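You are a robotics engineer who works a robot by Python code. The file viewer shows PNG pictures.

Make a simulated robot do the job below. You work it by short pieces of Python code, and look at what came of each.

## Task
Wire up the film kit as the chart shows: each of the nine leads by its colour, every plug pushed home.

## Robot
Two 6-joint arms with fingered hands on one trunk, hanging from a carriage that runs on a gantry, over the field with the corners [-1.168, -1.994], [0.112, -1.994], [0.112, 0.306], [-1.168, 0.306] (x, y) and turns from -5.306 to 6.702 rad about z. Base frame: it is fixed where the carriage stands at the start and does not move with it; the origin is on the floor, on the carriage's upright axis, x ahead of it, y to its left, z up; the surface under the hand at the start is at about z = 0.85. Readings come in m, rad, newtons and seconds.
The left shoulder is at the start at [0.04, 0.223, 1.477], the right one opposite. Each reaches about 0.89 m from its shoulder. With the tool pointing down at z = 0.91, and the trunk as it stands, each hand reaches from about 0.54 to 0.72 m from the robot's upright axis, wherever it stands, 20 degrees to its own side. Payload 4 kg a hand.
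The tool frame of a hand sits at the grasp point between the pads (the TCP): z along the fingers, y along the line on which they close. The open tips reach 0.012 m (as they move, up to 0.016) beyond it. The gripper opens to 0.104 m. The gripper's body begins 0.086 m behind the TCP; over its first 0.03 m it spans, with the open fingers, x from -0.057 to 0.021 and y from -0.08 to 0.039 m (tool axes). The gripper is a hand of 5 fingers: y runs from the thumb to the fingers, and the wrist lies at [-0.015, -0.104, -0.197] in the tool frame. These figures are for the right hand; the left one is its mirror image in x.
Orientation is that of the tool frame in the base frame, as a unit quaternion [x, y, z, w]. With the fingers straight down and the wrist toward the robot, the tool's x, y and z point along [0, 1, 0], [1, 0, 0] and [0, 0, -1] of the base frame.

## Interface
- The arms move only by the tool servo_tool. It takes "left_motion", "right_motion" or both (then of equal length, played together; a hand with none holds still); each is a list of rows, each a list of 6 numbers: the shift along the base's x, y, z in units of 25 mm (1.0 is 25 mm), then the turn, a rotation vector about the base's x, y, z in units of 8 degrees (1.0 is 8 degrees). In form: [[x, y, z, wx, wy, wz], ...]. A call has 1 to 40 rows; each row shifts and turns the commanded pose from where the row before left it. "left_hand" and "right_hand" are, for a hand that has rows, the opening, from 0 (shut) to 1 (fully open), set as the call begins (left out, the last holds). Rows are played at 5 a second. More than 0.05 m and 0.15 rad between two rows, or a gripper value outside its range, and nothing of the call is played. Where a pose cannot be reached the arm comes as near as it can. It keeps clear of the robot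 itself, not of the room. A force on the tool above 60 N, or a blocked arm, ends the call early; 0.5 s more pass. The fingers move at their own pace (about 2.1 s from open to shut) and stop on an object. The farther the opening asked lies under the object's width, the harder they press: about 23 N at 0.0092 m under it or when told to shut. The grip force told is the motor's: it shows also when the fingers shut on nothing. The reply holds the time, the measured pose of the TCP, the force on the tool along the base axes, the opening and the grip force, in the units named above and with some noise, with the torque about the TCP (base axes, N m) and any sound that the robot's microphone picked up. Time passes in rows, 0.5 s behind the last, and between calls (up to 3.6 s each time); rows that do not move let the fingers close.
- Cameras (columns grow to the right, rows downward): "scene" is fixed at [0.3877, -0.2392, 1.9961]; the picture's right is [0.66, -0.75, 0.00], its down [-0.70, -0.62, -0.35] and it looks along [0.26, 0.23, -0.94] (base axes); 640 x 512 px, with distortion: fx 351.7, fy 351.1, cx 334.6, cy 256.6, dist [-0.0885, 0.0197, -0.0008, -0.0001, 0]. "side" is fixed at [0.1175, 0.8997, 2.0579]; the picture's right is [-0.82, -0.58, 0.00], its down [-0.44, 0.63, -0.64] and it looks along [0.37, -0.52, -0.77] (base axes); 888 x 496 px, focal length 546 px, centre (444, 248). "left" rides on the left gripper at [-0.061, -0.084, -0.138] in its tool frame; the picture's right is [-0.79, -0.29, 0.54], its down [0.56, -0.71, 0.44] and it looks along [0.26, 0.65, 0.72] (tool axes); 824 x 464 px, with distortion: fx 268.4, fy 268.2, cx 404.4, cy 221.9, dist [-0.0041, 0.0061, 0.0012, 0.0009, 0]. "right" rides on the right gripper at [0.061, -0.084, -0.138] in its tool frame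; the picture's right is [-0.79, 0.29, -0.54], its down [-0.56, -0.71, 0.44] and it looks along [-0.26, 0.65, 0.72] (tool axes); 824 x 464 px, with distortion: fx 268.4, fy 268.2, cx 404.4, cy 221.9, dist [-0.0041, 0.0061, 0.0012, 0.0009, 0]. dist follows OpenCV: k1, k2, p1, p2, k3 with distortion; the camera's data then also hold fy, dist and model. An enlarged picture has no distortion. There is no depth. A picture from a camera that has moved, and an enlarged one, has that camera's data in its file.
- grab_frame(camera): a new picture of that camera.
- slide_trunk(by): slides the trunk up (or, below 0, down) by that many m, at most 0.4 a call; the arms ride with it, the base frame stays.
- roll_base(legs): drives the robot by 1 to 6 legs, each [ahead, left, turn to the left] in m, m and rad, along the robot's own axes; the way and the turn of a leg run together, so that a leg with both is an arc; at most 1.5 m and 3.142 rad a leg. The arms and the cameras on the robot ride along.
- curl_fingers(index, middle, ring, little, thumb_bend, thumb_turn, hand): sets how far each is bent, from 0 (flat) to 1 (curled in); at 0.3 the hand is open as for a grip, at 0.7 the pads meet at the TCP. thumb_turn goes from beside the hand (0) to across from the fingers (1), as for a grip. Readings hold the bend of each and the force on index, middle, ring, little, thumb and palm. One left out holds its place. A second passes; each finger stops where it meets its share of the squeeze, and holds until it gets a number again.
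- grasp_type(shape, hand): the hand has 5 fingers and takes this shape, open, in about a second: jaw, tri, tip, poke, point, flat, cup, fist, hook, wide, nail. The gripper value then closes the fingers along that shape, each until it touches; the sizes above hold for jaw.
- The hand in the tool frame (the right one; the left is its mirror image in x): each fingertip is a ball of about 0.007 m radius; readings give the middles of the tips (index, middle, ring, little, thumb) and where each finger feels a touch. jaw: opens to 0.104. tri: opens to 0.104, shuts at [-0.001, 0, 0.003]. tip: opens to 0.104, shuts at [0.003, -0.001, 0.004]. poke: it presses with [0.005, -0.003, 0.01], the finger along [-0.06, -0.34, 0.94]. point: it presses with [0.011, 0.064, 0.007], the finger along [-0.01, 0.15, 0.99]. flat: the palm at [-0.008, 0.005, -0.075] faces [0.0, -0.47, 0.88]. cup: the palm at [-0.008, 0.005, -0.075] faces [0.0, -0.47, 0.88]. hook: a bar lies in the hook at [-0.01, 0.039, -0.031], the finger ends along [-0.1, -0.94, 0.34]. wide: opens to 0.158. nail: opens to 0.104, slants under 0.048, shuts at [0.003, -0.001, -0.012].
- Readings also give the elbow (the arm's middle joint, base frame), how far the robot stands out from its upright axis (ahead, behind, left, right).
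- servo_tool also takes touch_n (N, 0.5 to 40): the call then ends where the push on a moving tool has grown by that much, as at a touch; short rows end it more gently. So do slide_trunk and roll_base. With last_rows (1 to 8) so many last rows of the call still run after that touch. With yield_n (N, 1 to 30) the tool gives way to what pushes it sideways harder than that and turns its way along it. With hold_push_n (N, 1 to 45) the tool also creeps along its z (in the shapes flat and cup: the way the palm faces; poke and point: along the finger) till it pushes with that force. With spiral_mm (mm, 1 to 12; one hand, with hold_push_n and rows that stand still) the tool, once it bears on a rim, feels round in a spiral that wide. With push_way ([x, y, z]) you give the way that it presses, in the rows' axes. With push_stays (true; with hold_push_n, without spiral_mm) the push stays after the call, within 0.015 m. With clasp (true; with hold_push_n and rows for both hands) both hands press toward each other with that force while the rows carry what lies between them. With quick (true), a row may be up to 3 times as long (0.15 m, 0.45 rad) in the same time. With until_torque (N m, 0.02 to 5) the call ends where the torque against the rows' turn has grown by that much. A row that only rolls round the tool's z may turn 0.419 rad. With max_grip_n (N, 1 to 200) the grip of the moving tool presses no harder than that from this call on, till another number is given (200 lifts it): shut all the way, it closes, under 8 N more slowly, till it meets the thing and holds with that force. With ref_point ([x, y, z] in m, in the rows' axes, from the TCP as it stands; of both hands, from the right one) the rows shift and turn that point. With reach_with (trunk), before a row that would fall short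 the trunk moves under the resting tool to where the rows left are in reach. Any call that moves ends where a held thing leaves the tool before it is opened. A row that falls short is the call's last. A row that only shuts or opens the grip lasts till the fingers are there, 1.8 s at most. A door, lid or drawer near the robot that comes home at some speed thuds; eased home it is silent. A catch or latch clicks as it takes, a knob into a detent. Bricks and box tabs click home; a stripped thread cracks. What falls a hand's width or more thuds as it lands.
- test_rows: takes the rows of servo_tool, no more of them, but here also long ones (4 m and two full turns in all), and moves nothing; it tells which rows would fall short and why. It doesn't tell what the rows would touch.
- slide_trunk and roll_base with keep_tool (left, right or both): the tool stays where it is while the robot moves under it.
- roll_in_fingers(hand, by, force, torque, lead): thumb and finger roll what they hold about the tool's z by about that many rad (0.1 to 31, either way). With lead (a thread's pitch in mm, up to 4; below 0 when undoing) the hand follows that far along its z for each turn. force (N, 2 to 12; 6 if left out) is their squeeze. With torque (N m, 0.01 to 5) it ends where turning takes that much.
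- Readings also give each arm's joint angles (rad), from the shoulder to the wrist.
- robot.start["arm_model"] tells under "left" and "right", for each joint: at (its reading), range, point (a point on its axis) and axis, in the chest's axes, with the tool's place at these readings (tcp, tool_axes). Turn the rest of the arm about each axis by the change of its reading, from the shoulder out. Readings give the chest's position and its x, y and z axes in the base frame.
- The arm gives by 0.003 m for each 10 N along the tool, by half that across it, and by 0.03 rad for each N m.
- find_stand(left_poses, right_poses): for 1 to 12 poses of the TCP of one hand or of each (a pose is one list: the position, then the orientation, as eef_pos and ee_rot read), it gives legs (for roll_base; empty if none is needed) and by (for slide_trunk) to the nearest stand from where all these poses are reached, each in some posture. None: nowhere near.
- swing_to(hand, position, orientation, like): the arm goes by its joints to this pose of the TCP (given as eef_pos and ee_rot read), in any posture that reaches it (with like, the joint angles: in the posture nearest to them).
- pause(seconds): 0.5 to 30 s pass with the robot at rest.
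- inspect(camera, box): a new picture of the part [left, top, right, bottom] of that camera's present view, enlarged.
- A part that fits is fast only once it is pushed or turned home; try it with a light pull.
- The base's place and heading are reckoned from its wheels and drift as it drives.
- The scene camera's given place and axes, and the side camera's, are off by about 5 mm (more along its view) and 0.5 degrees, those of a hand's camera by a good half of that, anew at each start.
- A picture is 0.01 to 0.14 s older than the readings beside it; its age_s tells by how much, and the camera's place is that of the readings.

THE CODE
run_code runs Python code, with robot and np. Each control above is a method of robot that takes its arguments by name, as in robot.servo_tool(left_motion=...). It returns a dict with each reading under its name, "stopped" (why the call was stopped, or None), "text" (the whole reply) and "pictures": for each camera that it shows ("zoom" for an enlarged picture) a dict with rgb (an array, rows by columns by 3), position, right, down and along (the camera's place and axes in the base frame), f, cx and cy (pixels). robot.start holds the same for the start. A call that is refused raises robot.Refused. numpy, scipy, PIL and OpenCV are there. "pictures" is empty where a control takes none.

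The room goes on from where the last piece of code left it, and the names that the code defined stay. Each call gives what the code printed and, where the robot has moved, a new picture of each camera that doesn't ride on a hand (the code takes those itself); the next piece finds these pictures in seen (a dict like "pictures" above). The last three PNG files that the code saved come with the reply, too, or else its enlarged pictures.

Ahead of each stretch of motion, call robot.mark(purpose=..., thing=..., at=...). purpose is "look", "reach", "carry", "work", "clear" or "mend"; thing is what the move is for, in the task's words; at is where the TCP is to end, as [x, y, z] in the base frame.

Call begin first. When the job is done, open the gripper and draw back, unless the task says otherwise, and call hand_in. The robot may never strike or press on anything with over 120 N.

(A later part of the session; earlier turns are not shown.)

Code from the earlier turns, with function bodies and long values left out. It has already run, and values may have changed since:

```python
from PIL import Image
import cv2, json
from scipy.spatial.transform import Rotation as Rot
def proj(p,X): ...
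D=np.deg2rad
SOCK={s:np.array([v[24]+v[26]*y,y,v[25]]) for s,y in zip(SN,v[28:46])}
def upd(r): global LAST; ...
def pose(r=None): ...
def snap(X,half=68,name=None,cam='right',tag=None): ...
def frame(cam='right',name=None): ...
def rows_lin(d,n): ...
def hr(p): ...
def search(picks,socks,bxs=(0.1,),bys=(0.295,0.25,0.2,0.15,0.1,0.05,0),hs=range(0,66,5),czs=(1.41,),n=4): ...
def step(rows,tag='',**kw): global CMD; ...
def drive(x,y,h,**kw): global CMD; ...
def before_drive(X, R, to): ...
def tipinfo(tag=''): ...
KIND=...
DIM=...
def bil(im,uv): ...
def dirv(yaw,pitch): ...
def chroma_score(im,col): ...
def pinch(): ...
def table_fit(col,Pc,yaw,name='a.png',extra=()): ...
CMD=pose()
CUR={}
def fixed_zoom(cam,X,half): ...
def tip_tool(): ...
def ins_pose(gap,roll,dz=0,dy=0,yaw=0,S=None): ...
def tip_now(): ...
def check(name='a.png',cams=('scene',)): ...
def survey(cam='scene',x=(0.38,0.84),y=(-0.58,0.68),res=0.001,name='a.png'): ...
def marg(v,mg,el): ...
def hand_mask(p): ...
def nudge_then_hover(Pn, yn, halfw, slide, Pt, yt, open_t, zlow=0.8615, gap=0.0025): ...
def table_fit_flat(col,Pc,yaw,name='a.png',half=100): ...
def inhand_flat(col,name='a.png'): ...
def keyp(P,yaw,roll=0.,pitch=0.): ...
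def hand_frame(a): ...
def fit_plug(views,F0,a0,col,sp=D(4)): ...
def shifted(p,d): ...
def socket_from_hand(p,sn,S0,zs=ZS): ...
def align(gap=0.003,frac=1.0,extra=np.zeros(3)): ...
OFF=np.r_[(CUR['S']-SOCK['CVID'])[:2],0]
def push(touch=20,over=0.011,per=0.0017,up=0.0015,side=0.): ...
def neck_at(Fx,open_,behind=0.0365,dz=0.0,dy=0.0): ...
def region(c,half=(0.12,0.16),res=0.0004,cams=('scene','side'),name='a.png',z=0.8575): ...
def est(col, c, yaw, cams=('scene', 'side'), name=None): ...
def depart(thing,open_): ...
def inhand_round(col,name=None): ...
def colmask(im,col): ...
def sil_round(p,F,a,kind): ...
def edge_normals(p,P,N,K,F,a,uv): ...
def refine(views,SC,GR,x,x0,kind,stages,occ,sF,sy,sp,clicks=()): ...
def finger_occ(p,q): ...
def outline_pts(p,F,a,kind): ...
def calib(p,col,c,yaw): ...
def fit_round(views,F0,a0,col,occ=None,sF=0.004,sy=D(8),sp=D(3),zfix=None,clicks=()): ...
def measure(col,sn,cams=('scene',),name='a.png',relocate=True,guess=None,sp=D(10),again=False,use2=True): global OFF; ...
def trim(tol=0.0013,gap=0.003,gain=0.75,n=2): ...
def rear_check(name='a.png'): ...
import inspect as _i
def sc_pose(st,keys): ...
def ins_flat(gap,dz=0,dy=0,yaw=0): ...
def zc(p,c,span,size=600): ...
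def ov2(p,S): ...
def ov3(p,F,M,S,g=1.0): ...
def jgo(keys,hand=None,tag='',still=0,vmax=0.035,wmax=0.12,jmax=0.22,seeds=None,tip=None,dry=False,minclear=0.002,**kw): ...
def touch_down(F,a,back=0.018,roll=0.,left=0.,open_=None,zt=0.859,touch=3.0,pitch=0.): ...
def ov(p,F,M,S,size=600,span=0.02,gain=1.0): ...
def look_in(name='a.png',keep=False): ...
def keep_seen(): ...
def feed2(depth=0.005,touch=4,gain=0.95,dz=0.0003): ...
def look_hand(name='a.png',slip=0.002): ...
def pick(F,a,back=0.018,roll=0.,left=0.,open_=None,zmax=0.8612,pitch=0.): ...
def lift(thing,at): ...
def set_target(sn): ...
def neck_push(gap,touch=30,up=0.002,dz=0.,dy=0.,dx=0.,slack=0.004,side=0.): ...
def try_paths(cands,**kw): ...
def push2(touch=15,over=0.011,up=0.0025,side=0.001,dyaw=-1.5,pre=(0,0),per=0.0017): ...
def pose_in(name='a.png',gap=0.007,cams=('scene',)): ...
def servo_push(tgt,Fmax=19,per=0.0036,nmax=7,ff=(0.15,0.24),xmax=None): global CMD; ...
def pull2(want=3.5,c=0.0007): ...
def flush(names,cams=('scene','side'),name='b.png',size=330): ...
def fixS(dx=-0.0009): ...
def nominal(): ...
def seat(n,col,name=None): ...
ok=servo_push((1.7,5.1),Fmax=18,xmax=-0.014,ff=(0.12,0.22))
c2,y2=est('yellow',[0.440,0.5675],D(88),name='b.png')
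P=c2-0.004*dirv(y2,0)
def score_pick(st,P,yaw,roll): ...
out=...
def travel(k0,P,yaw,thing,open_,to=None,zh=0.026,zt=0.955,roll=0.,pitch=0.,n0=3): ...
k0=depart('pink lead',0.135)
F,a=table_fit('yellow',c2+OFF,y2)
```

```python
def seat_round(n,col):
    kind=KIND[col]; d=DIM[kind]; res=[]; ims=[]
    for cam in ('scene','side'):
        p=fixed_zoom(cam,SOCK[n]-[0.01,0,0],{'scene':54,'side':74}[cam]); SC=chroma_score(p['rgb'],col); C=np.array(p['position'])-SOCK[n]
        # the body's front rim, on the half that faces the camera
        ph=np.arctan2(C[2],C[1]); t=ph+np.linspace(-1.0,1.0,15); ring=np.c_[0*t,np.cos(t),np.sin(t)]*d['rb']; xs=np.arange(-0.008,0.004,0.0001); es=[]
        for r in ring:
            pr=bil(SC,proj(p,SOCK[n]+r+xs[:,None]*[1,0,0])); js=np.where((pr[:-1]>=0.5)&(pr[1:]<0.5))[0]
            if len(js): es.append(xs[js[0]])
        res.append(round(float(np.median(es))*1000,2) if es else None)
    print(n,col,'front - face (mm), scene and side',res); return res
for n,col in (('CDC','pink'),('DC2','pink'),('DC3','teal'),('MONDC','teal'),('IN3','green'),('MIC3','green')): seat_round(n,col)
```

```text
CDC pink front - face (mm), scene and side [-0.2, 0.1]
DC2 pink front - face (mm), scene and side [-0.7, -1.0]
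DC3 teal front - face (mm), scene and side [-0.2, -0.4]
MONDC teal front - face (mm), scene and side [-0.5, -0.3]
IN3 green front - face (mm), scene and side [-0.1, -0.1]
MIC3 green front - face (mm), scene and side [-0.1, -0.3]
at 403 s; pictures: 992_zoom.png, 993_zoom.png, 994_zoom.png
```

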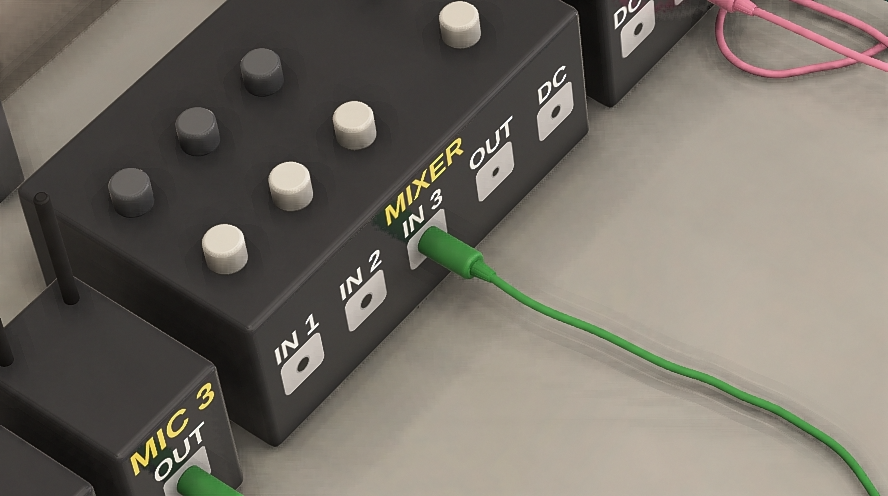

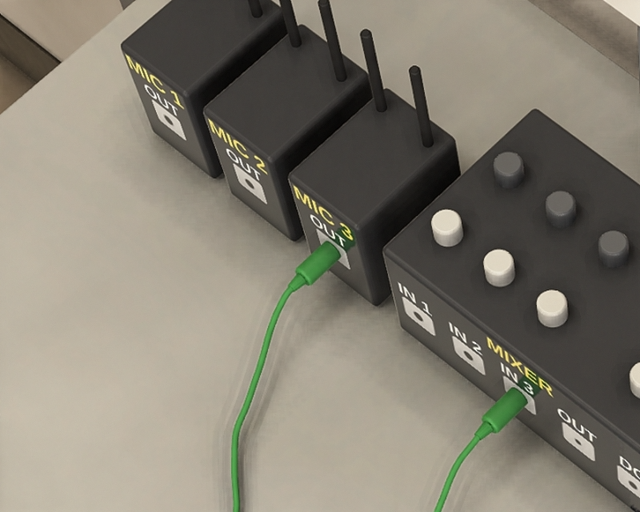

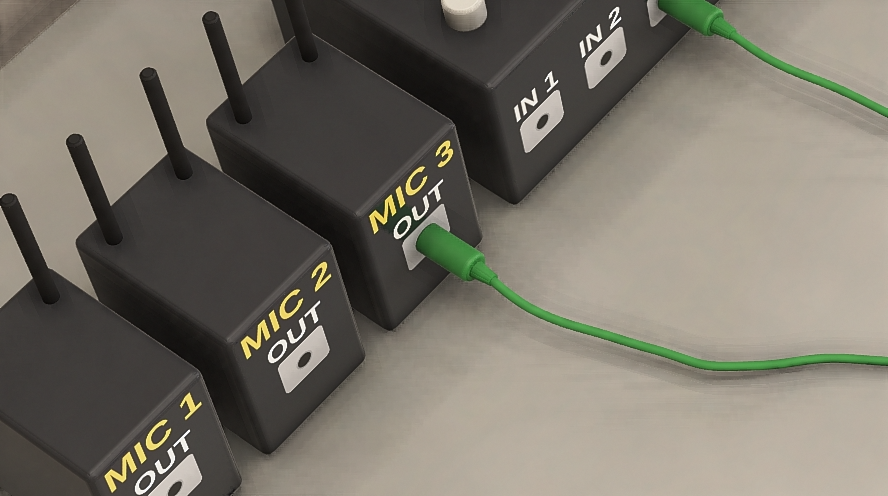

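```python
pick(F,a,0.0175,roll=D(-6),left=0.001,zmax=0.8625)
lift('yellow lead, first plug to MIXER IN 2',[0.74,0.299,0.887]); inhand_round('yellow','a.png')
```

```text
touch t 406.2 STOP stopped in row 12 (right hand): the force on the tool changed by as mu X [0.4407 0.5619 0.847 ] F [-0.3, -0.3, 1.2] T [-0.01, 0.0, 0.0] w 0.0226 ff 0.1 0.8 0.1
    tips z [0.8604 0.8593] [ 0.0074  0.0187 -0.0108] [ 0.0006 -0.0205 -0.0137] dist 0.0399 gf 0.0
    [None, None, None, None, [-0.005, -0.0214, -0.0073]]
    index, thumb vs plug front [array([-20.1, -20.5,   4.9]), array([-17.2,  19.3,   3.8])]
close t 408.6   X [0.4387 0.5619 0.8452] F [-0.4, -0.6, 2.9] T [-0.01, 0.02, -0.01] w 0.0093 ff 4.6 5.6 0.1
    tips z [0.8592 0.8577] [ 0.0068  0.0093 -0.012 ] [ 0.0009 -0.0154 -0.0137] dist 0.0255 gf 4.6
lift t 409.7   X [0.4405 0.5608 0.8678] F [-0.6, 0.5, -0.3] T [-0.01, -0.02, 0.03] w 0.0069 ff 8.8 9.6 0.1
    tips z [0.8819 0.88  ] [ 0.0074  0.0086 -0.0119] [ 0.0001 -0.0136 -0.0136] dist 0.0234 gf 10.0
in hand [(113, 119)] [18.2 -8.  -4. ] [ 0.895 -0.271  0.353] guess [18.8 -8.1 -4.1]
at 410 s; pictures: scene, side, a.png
```

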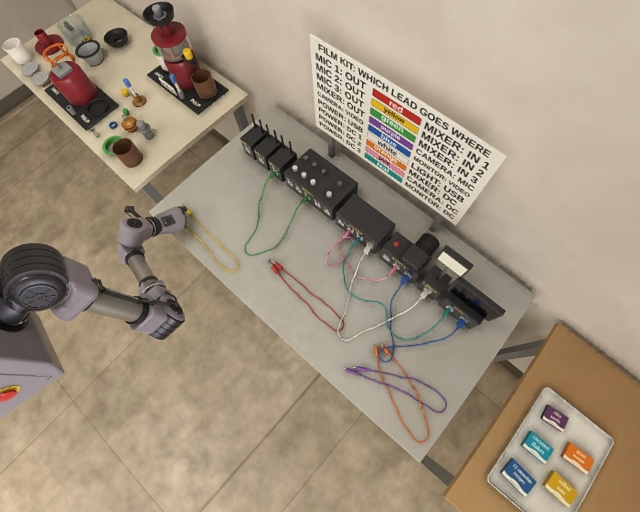

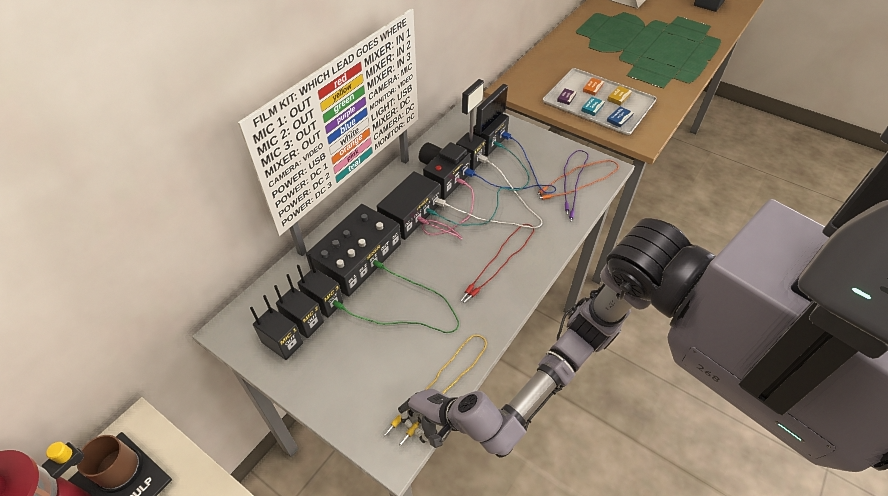

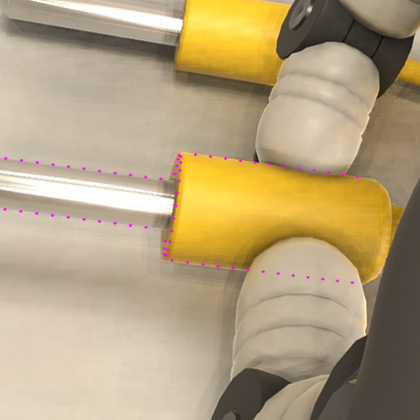

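```python
sn='IN2'; set_target(sn); RL=D(-4); to=(0.103,0.296,D(41))
kb=before_drive(*keyp([0.695,0.262,0.985],D(12),D(-4),D(5)),to); print(kb[0])
jgo([keyp([0.437,0.575,0.93],D(78),D(-5),D(3)),kb],vmax=0.04,wmax=0.13,tag='carry',tip=tip_tool())
drive(*to)
jgo([ins_pose(0.028,RL,0.03,-0.008),ins_pose(0.014,RL,0.001)],tip=tip_tool(),vmax=0.03,still=1,tag='standoff'); tipinfo()
F,a,S=measure('yellow',sn,cams=('scene',),name='a.png')
T=survey('scene',name='b.png')
```

```text
[0.42290192 0.63303276 0.97212459]
  path {'n': 7, 'margin': 0.14, 'min_q6': 1.27, 'max_q2': 0.18, 'elbow_z': 1.066, 'end': [0.15, 0.02, 1.61, -0.75, -1.87, 2.3]} clear ((0.309, 0, 3, 0), 0.067)
carry t 411.6   X [0.4247 0.6325 0.9723] F [0.0, 0.1, 0.3] T [-0.01, -0.01, -0.03] w 0.007 ff 9.3 10.1 0.1
    err mm [ 1.8 -0.5  0.2] deg [ 0.  -0.1 -0. ]
leg [ 0.086 -0.151] -0.664 max x,y [0.103 0.311]
drive t 413.8   X [0.7018 0.2526 0.9712] F [-0.8, -0.1, -0.3] T [-0.04, 0.02, -0.05] w 0.007 ff 8.9 9.9 0.1
   stand [0.1041, 0.2917, 0.726]
  path {'n': 6, 'margin': 0.12, 'min_q6': 1.75, 'max_q2': 0.04, 'elbow_z': 1.073, 'end': [0.45, 0.03, 0.92, -0.6, -1.75, 2.69]} clear ((0.01, 5, 12, 0), 0.041)
standoff t 415.8   X [0.7425 0.2924 0.8776] F [-1.2, -0.5, -0.2] T [0.04, 0.01, -0.04] w 0.0073 ff 9.5 10.4 0.1
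    err mm [ 1.  -0.4  0. ] deg [-0.  -0.3  0. ]
    tips z [0.8914 0.8902] [ 0.0074  0.0086 -0.0119] [ 0.0005 -0.0139 -0.0134] dist 0.0236 gf 10.3
   sockets seen [('IN2', [0.4, 0.3])]
   tip-S [-12.3  -5.9   2.3] yaw,pitch [-4.1  4.5] [(109, 119), ('second view', np.float64(3.3), 61.9, 32.2)] F tool [19.7 -6.7 -5. ] a [ 0.936 -0.2    0.291] S [0.8031 0.2981 0.8897]
at 416 s; pictures: scene, side, a.png, b.png
```

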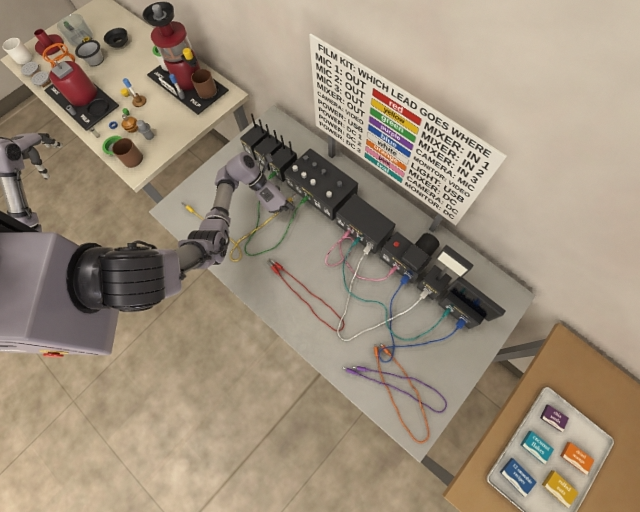

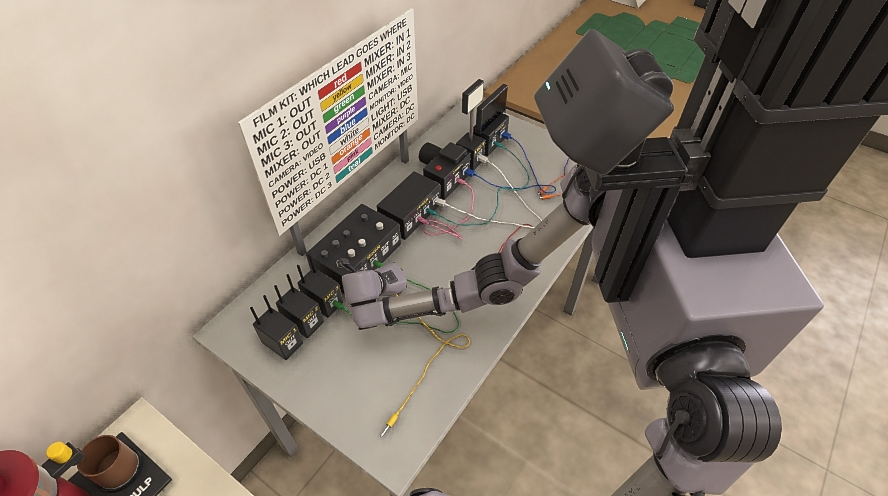

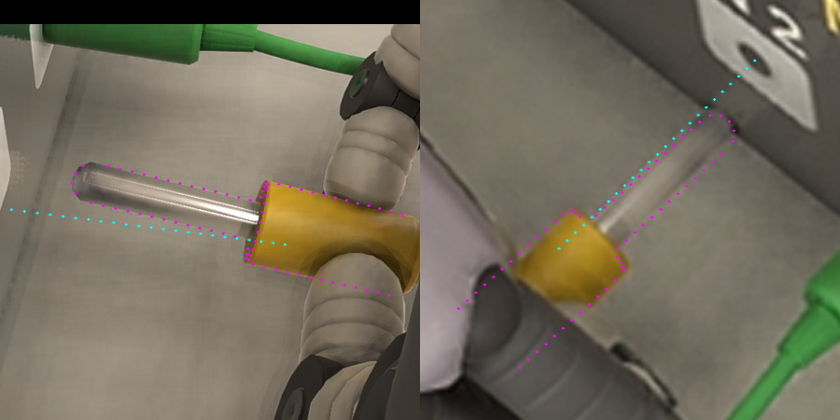

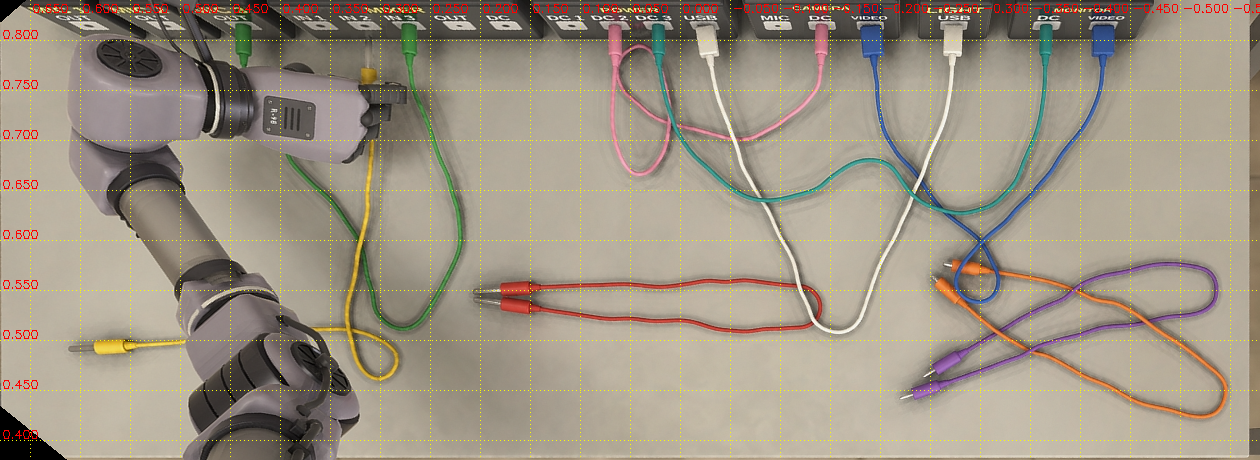

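```python
robot.mark(purpose='work',thing='yellow plug into MIXER IN 2',at=[0.785,0.297,0.879])
align(0.005); F,a,S=measure('yellow',sn,cams=('scene',),name='a.png',sp=D(4)); print(nominal())
```

```text
align t 417.0   X [0.7478 0.2948 0.8771] F [-0.1, 0.0, 0.2] T [0.01, 0.05, -0.02] w 0.0074 ff 9.2 10.0 0.0
    err mm [-0.6 -0.2 -2. ] deg [-0.  -0.2 -0.3]
    tip-S by reading [-6.1 -0.2 -2.2]
   sockets seen [('IN2', [-1.2, 1.3])]
   tip-S [-5.3 -1.2 -0.9] yaw,pitch [-0.8 -0.4] [(108, 120), ('second view', np.float64(-1.7), 55.7, 23.2)] F tool [19.6 -6.5 -4.9] a [ 0.936 -0.191  0.295] S [0.8021 0.2986 0.8882]
[-0.44883091  2.68541303]
at 417 s; pictures: scene, side, a.png
```

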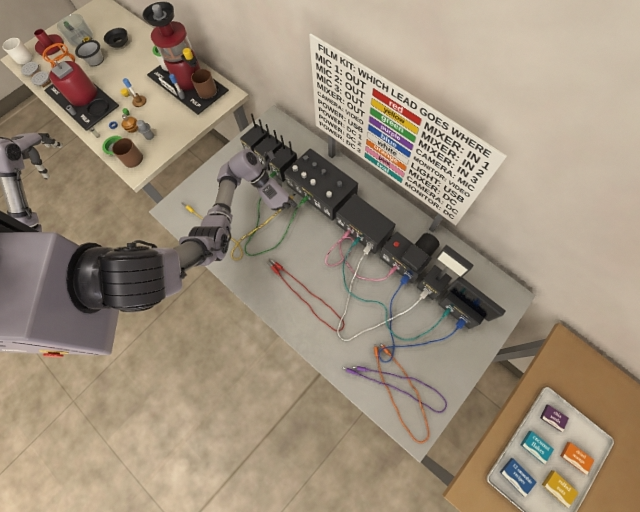

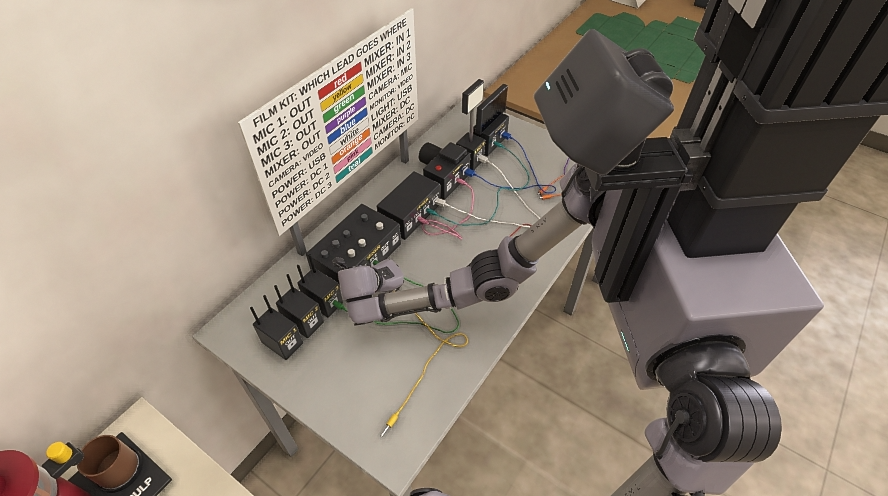

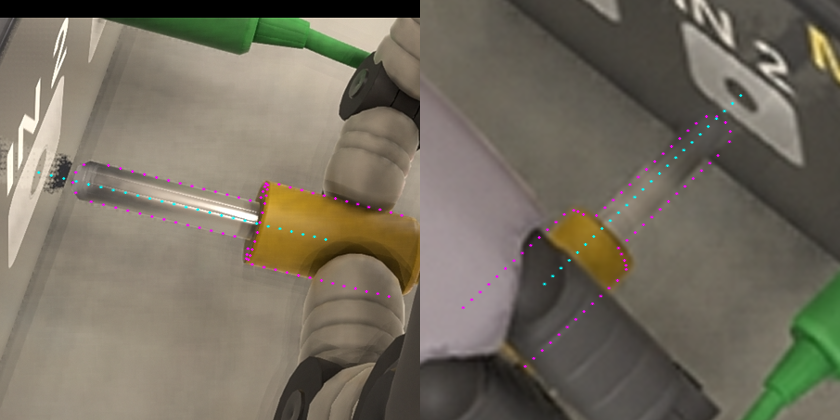

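```python
TG=nominal()
def feed_jack(TG,depth=0.022,touch=4,gain=0.95):
    S=CUR['S']; e=tip_now()-S; ep=(pinch()-S)[1:]-TG/1000
    rows=[list(np.array([0.0005,-gain*e[1],-gain*e[2]])/0.025)+[0,0,0],[0]*6]; d1=0.004-e[0]; rows+=rows_lin([d1,0,0],int(np.ceil(d1/0.002)))
    c=-(ep-gain*e[1:]); rows+=rows_lin([0.005,c[0],c[1]],2)+rows_lin([depth-0.009,0,0],5)
    step(rows,'feed',touch_n=touch); e=tip_now()-S; print('    tip-S by reading',np.round(e*1000,1),'pinch-S',np.round((pinch()-S)*1000,1),'nominal',np.round(TG,1)); return e
e=feed_jack(TG); F,a=pose_in('a.png',gap=0.0308-e[0])
```

```text
feed t 419.9 STOP stopped in row 12 (right hand): the force on the tool changed by as mu X [0.7645 0.2935 0.8808] F [-1.7, -0.4, -0.4] T [-0.03, 0.02, -0.02] w 0.0073 ff 13.8 14.8 0.1
    tip-S by reading [11.4 -2.5  2.7] pinch-S [-37.4  -1.9   5.7] nominal [-0.4  2.7]
   front-S [-20.6  -1.5   1.8] yaw, nose-up [ 0.3 -4.2] [(99, 103)] pinch-S [-37.4  -1.9   5.7] cam [-0.005  0.079  0.14 ]
at 420 s; pictures: scene, side, a.png
```

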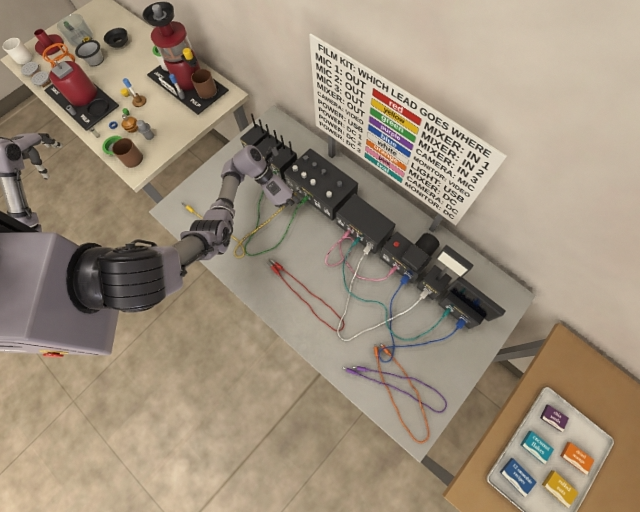

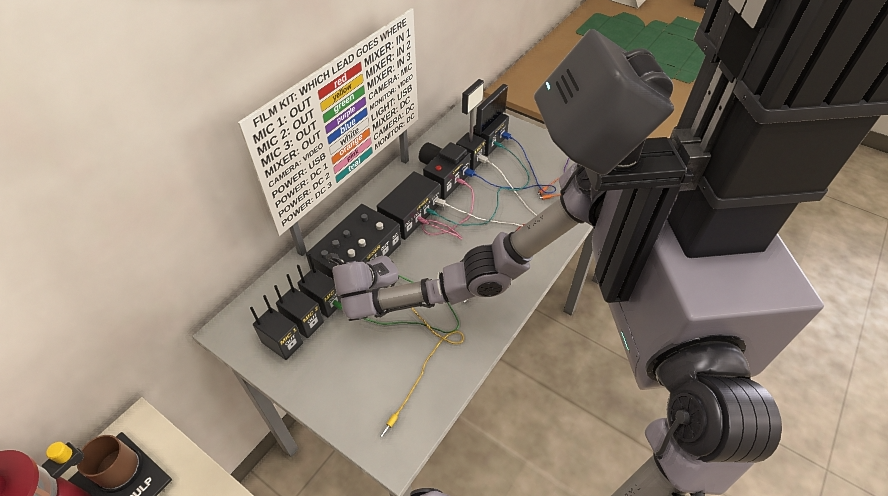

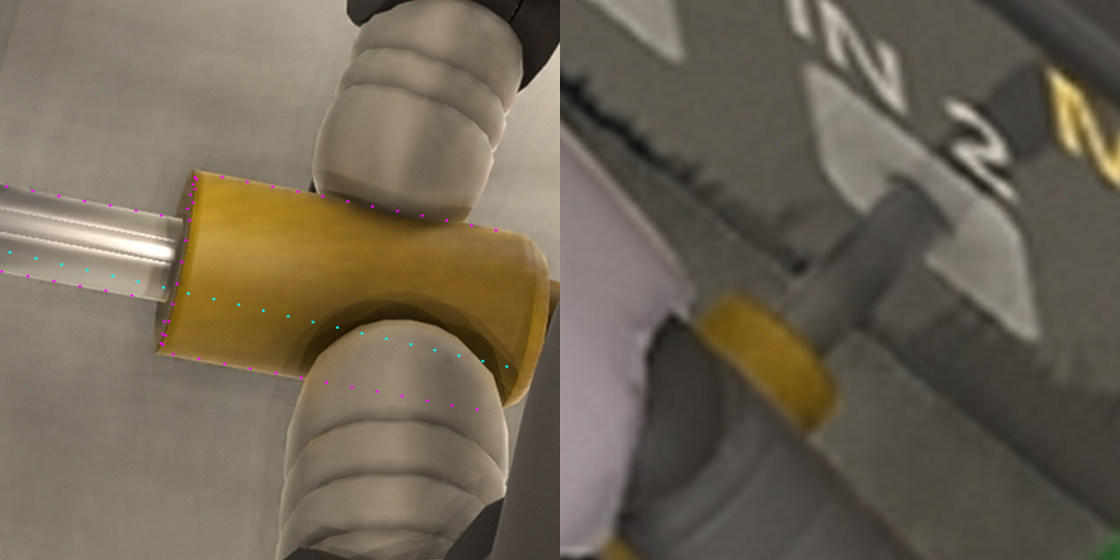

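```python
def stage(d,tgt,gain=0.85,n=None,ffN=0.,ff=(0.12,0.22),still=0):
    global CMD
    S=CUR['S']; e=(pinch()-S)[1:]-np.array(tgt)/1000; n=n or max(1,int(np.ceil(d/0.002)))
    rows=np.array(rows_lin([d,0,0],n)); rows[0,1:3]+=-gain*e/0.025; rows[:,1:3]+=np.array(ff)*ffN/1000/0.025/n
    r=upd(robot.servo_tool(right_motion=rows.tolist()+[[0]*6]*still)); CMD=pose()
    print('    t',r['time_s'],'F',r['right_force'],'pinch-S',np.round((pinch()-S)*1000,1),'snap' if 'snap' in r['text'] else '',r['stopped'] or ''); return r
stage(0.0005,TG,still=1)
for i in range(3):
    r=stage(0.004,TG)
    if -r['right_force'][0]>4.5 or (pinch()-S)[0]>-0.029: break
F,a=pose_in('a.png',gap=-(pinch()-S)[0]-0.017)
```

```text
t 420.7 F [-2.6, -0.5, 0.3] pinch-S [-36.9  -0.2   3.1]  
    t 421.6 F [-7.7, -0.8, 1.9] pinch-S [-35.4   0.7   1.3]  
   front-S [-19.3   0.6  -0.6] yaw, nose-up [-0.3  0.6] [(90, 97)] pinch-S [-35.4   0.7   1.3] cam [-0.003  0.081  0.135]
at 422 s; pictures: scene, side, a.png
```

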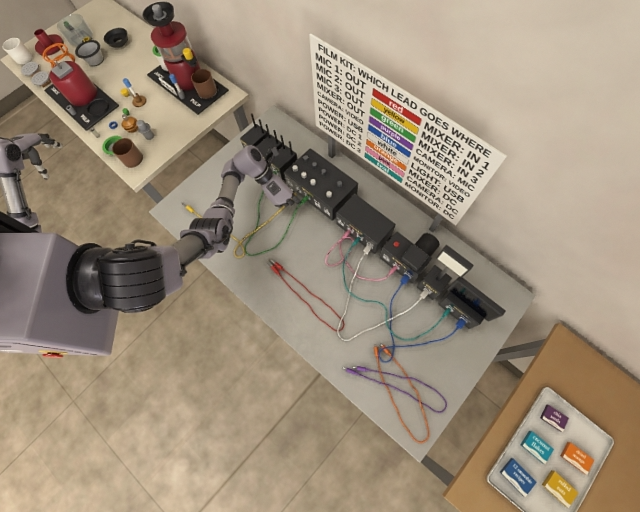

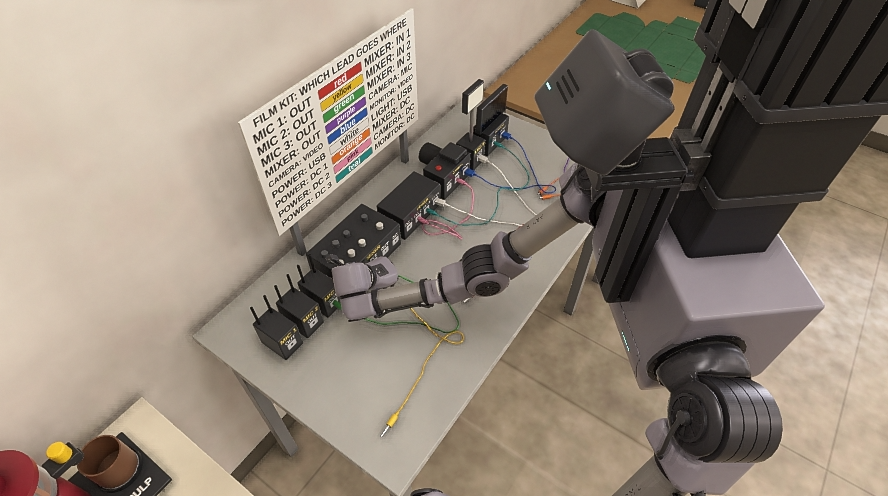

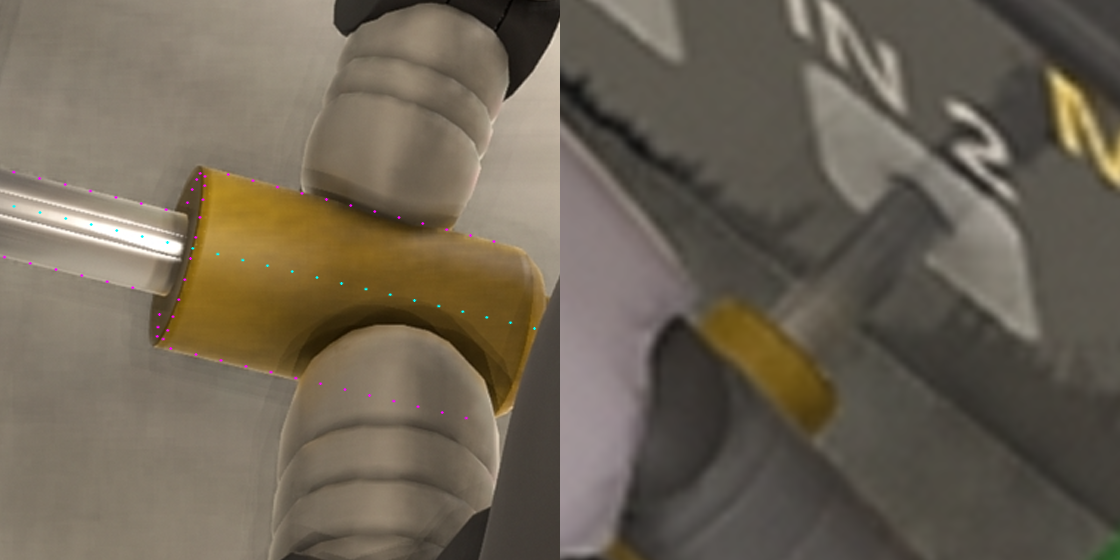

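```python
def cant(name='a.png',gap=None):
    # lateral place of the plug's body against the hole, in the hand view and the scene view
    S=CUR['S']; col=CUR['col']; d=DIM[KIND[col]]; frame(); A=hr(snap(S-[0.018,0,0],85,tag='in')); B0=CUR['views'][1]
    B=fixed_zoom(CUR.get('cam','scene'),SOCK[CUR['sn']]-[0.01,0,0],54); B=dict(B,**{k:B0[k] for k in ('position','right','down','along')})
    gap=gap or -(pinch()-S)[0]-0.0172; out=[]; ims=[]; Es=[]
    for p in (A,B):
        w=S-p['position']; w[0]=0; w/=np.linalg.norm(w); e=np.cross([1,0,0],w); e*=np.sign(e[1]); SC=chroma_score(p['rgb'],col); GR=cv2.GaussianBlur(p['rgb'].astype(np.float32),(0,0),0.8)
        s=np.arange(-0.013,0.013,0.00005); pts=[]; body=[]; pin=[]
        for x in -gap-np.arange(0.0015,0.0066 if p is A else 0.0036,0.0005):
            L=S+[x,0,0]+s[:,None]*e; pr=bil(SC,proj(p,L)); j=np.where(pr>0.5)[0]
            if len(j) and abs((s[j[-1]]-s[j[0]])/2-d['rb'])<0.0008: body.append((x,(s[j[-1]]+s[j[0]])/2)); pts+=[L[j[0]],L[j[-1]]]
        for x in np.arange(-0.002,-gap+0.003,-0.0007):
            L=S+[x,0,0]+s[:,None]*e; g=np.linalg.norm(np.gradient(bil(GR,proj(p,L)),axis=0),axis=1); k=int(round(d['rp']/0.00005)); sc=np.sqrt(g[:-2*k]*g[2*k:]); c=s[k:-k]
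            prior=np.mean([b[1] for b in body])*x/(-gap) if body else 0; j=np.argmax(sc*np.exp(-0.5*((c-prior)/0.0012)**2)); pin.append((x,c[j])); pts+=[L[j],L[j+2*k]]
        b=np.mean(body,0) if body else None; pin=np.array(pin)
        m=np.median(pin[:max(3,len(pin)//2)],0) if len(pin) else np.zeros(2)
        print('    view',np.round(e[1:],2),'body',None if b is None else np.round(b*1000,2),'pin near mouth',np.round(m*1000,2)); out.append((e,b,m))
        size=560; c=S-[0.016,0,0]; sc=size/(2*0.024*p['f']/np.linalg.norm(c-p['position'])); u,v=proj(p,c); W=np.array([[sc,0,size/2-u*sc],[0,sc,size/2-v*sc]]); im=cv2.warpAffine(p['rgb'],W,(size,size),flags=cv2.INTER_CUBIC)
        for q in proj(p,np.array(pts))@W[:,:2].T+W[:,2]: cv2.circle(im,(int(q[0]),int(q[1])),1,(255,0,255),-1)
        for q in proj(p,S-np.arange(0,0.04,0.002)[:,None]*[1,0,0])@W[:,:2].T+W[:,2]: cv2.circle(im,(int(q[0]),int(q[1])),1,(0,255,255),-1)
        ims.append(im)
    Image.fromarray(np.hstack(ims)).save(name)
    if all(o[1] is not None for o in out):
        E=np.array([o[0][1:] for o in out]); sl=[(out[0][1][1]-out[0][2][1])/(out[0][2][0]-out[0][1][0]),out[1][1][1]/-out[1][1][0]]; r=np.linalg.solve(E,sl); pS=(pinch()-S)
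        tg=(pS[1:]-r*(-pS[0]))*1000; print('    rear is off (deg y,z)',np.round(np.rad2deg(r),1),'pinch-S',np.round(pS*1000,1),'-> straight at',np.round(tg,1)); return tg
stage(-0.0055,TG,ffN=-6,n=2,still=1); tg=cant()
```

```text
t 422.7 F [0.2, 0.7, 1.6] pinch-S [-36.3  -2.2   3.3]  
Traceback (most recent call last):
  File "code193", line 26, in <module>
    stage(-0.0055,TG,ffN=-6,n=2,still=1); tg=cant()
                                             ~~~~^^
  File "code193", line 14, in cant
    prior=np.mean([b[1] for b in body])*x/(-gap) if body else 0; j=np.argmax(sc*np.exp(-0.5*((c-prior)/0.0012)**2)); pin.append((x,c[j])); pts+=[L[j],L[j+2*k]]
                                                                             ~~^~~~~~~~~~~~~~~~~~~~~~~~~~~~~~~~~~~
ValueError: operands could not be broadcast together with shapes (392,3) (392,)
at 423 s; pictures: scene, side, 1037_zoom.png, 1038_zoom.png
```

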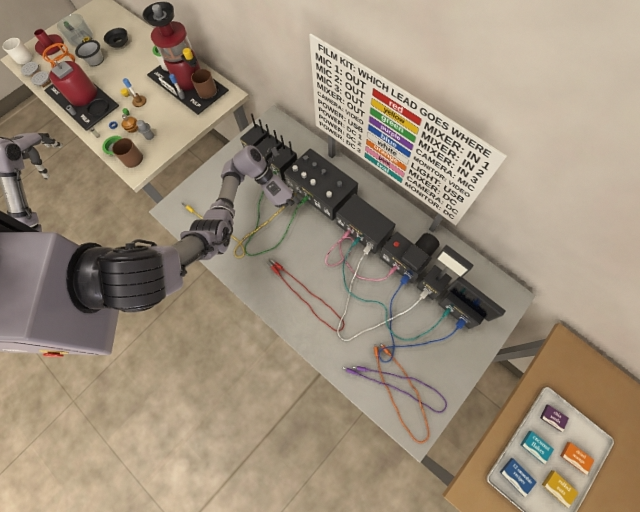

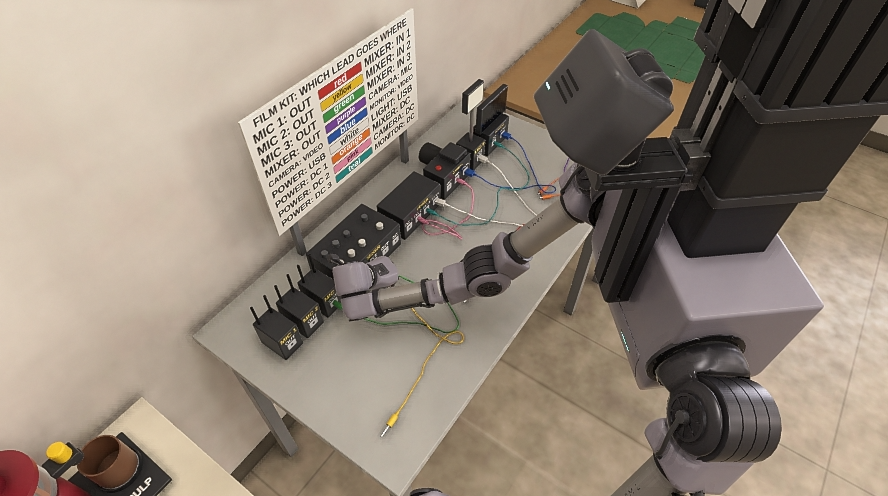

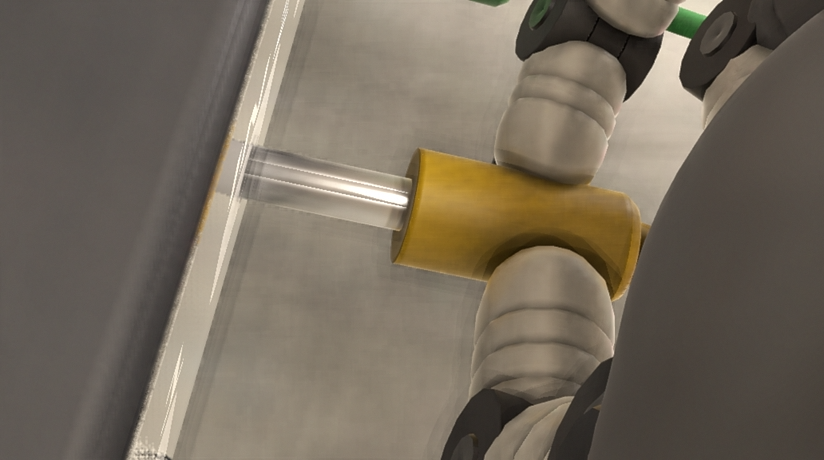

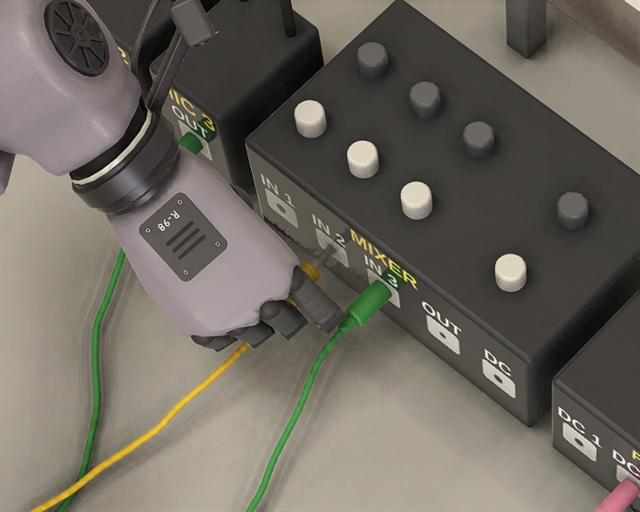

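```python
src=_i.getsource(cant).replace("GR=cv2.GaussianBlur(p['rgb'].astype(np.float32),(0,0),0.8)","GR=cv2.GaussianBlur(p['rgb'].astype(np.float32).mean(2),(0,0),0.8)").replace("g=np.linalg.norm(np.gradient(bil(GR,proj(p,L)),axis=0),axis=1)","g=np.abs(np.gradient(ndi.gaussian_filter1d(np.ravel(bil(GR,proj(p,L))),2)))").replace("pr=bil(SC,proj(p,L))","pr=np.ravel(bil(SC,proj(p,L)))")
CANT_SRC=src; exec(src); tg=cant()
```

```text
view [ 0.87 -0.49] body [-23.15  -1.88] pin near mouth [-5.15 -1.35]
    view [0.9  0.44] body [-21.4   -1.12] pin near mouth [-5.15 -0.35]
    rear is off (deg y,z) [-2.7 -1.3] pinch-S [-36.3  -2.2   3.3] -> straight at [-0.5  4.1]
at 423 s; pictures: a.png
```

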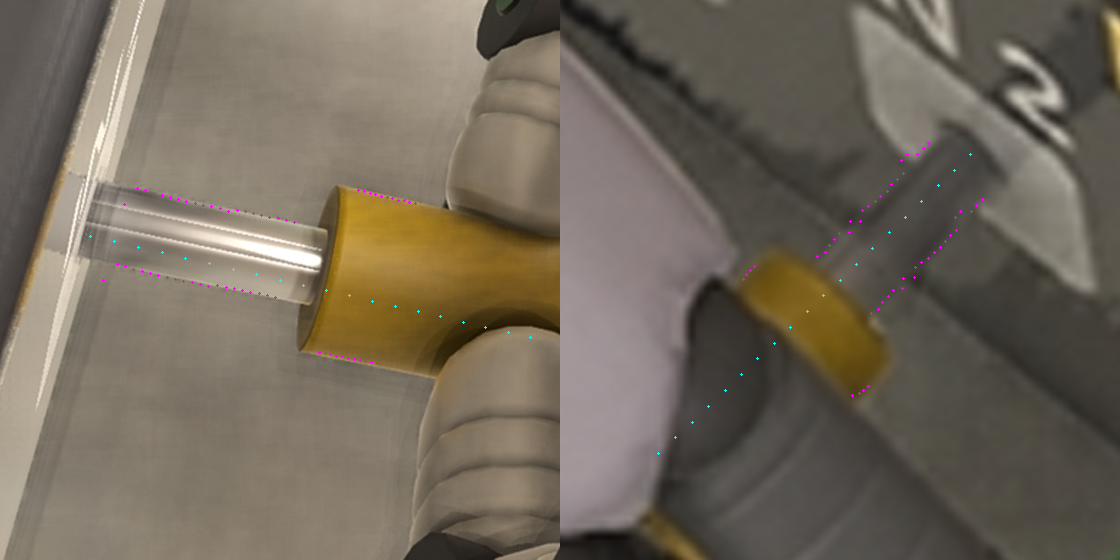

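```python
TG=np.array([-0.7,4.0])
stage(-0.0003,TG,still=1)
for i in range(3):
    r=stage(0.004,TG,ffN=1.5)
    if -r['right_force'][0]>4.5 or (pinch()-S)[0]>-0.029: break
tg=cant()
```

```text
t 423.3 F [0.4, -0.1, 0.5] pinch-S [-36.3  -0.1   4. ]  
    t 424.2 F [-4.7, -0.3, 2.5] pinch-S [-35.4  -1.4   2.1]  
    view [ 0.86 -0.51] body [-22.19  -0.3 ] pin near mouth [-4.8 -0.4]
    view [0.9  0.44] body [-20.69  -0.93] pin near mouth [-4.8  -0.15]
    rear is off (deg y,z) [-1.4 -3. ] pinch-S [-35.4  -1.4   2.1] -> straight at [-0.5  4. ]
at 424 s; pictures: scene, side, a.png
```

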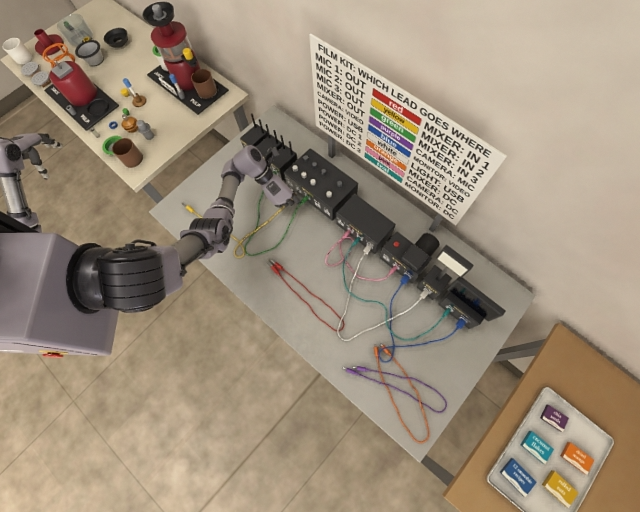

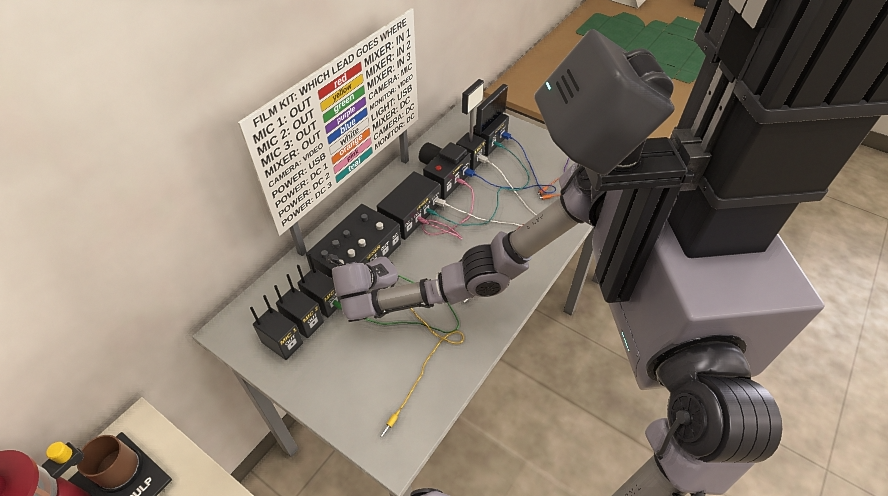

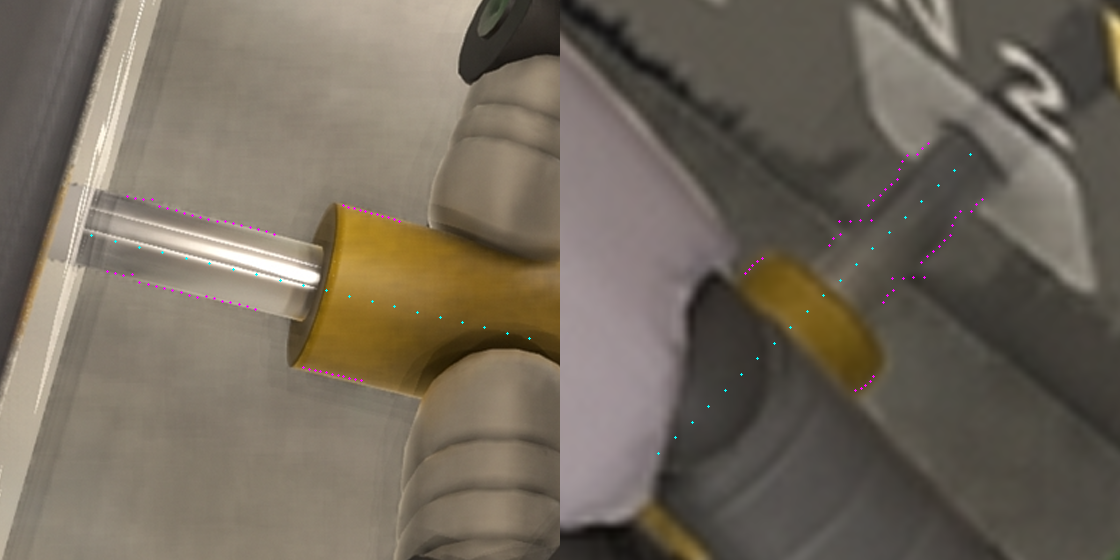

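```python
TG=np.array([-0.5,4.0]); FF=(0.15,0.38)
def staged(TG,Fmax=17,nmax=8,FF=FF,xmax=-0.0135,per=0.003,first=0.001,bottom=True):
    S=CUR['S']; d=first; ffN=first/0.00075
    for i in range(nmax):
        x0=pinch()[0]; r=stage(d,TG,ffN=ffN,ff=FF); f=-r['right_force'][0]; dx=pinch()[0]-x0
        if 'snap' in r['text']:
            if bottom and f<13: stage(0.0035,TG,ffN=3.5,ff=FF,gain=0.6)
            return True
        if f>Fmax or r['stopped'] or (pinch()-S)[0]>xmax: return False
        d,ffN=(0.004,1.0) if dx>0.6*d and dx>0.0015 else (per,per/0.00085)
    return False
ok=staged(TG); print(ok)
if not ok: tg=cant()
else: check('a.png')
```

```text
t 424.7 F [-3.6, -0.9, -0.7] pinch-S [-34.4  -2.1   2.5]  
    t 425.5 F [-5.2, -2.2, -3.0] pinch-S [-33.9  -0.1   6.6]  
    t 426.2 F [-4.5, -2.2, -1.4] pinch-S [-29.8   0.1   4.8]  
    t 426.9 F [-8.3, -3.0, -1.3] pinch-S [-26.5   0.    5.8]  
    t 427.5 F [-13.6, -1.3, 3.1] pinch-S [-26.1   0.6   3.5]  
    t 428.3 F [-5.9, -1.1, -3.4] pinch-S [-20.1   0.    5.4]  
    t 428.9 F [-8.5, -1.6, -1.2] pinch-S [-17.4   0.1   4.6] snap 
    t 429.6 F [-12.8, -2.8, -0.6] pinch-S [-15.6  -1.    3.8]  
True
at 430 s; pictures: scene, side, a.png
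```

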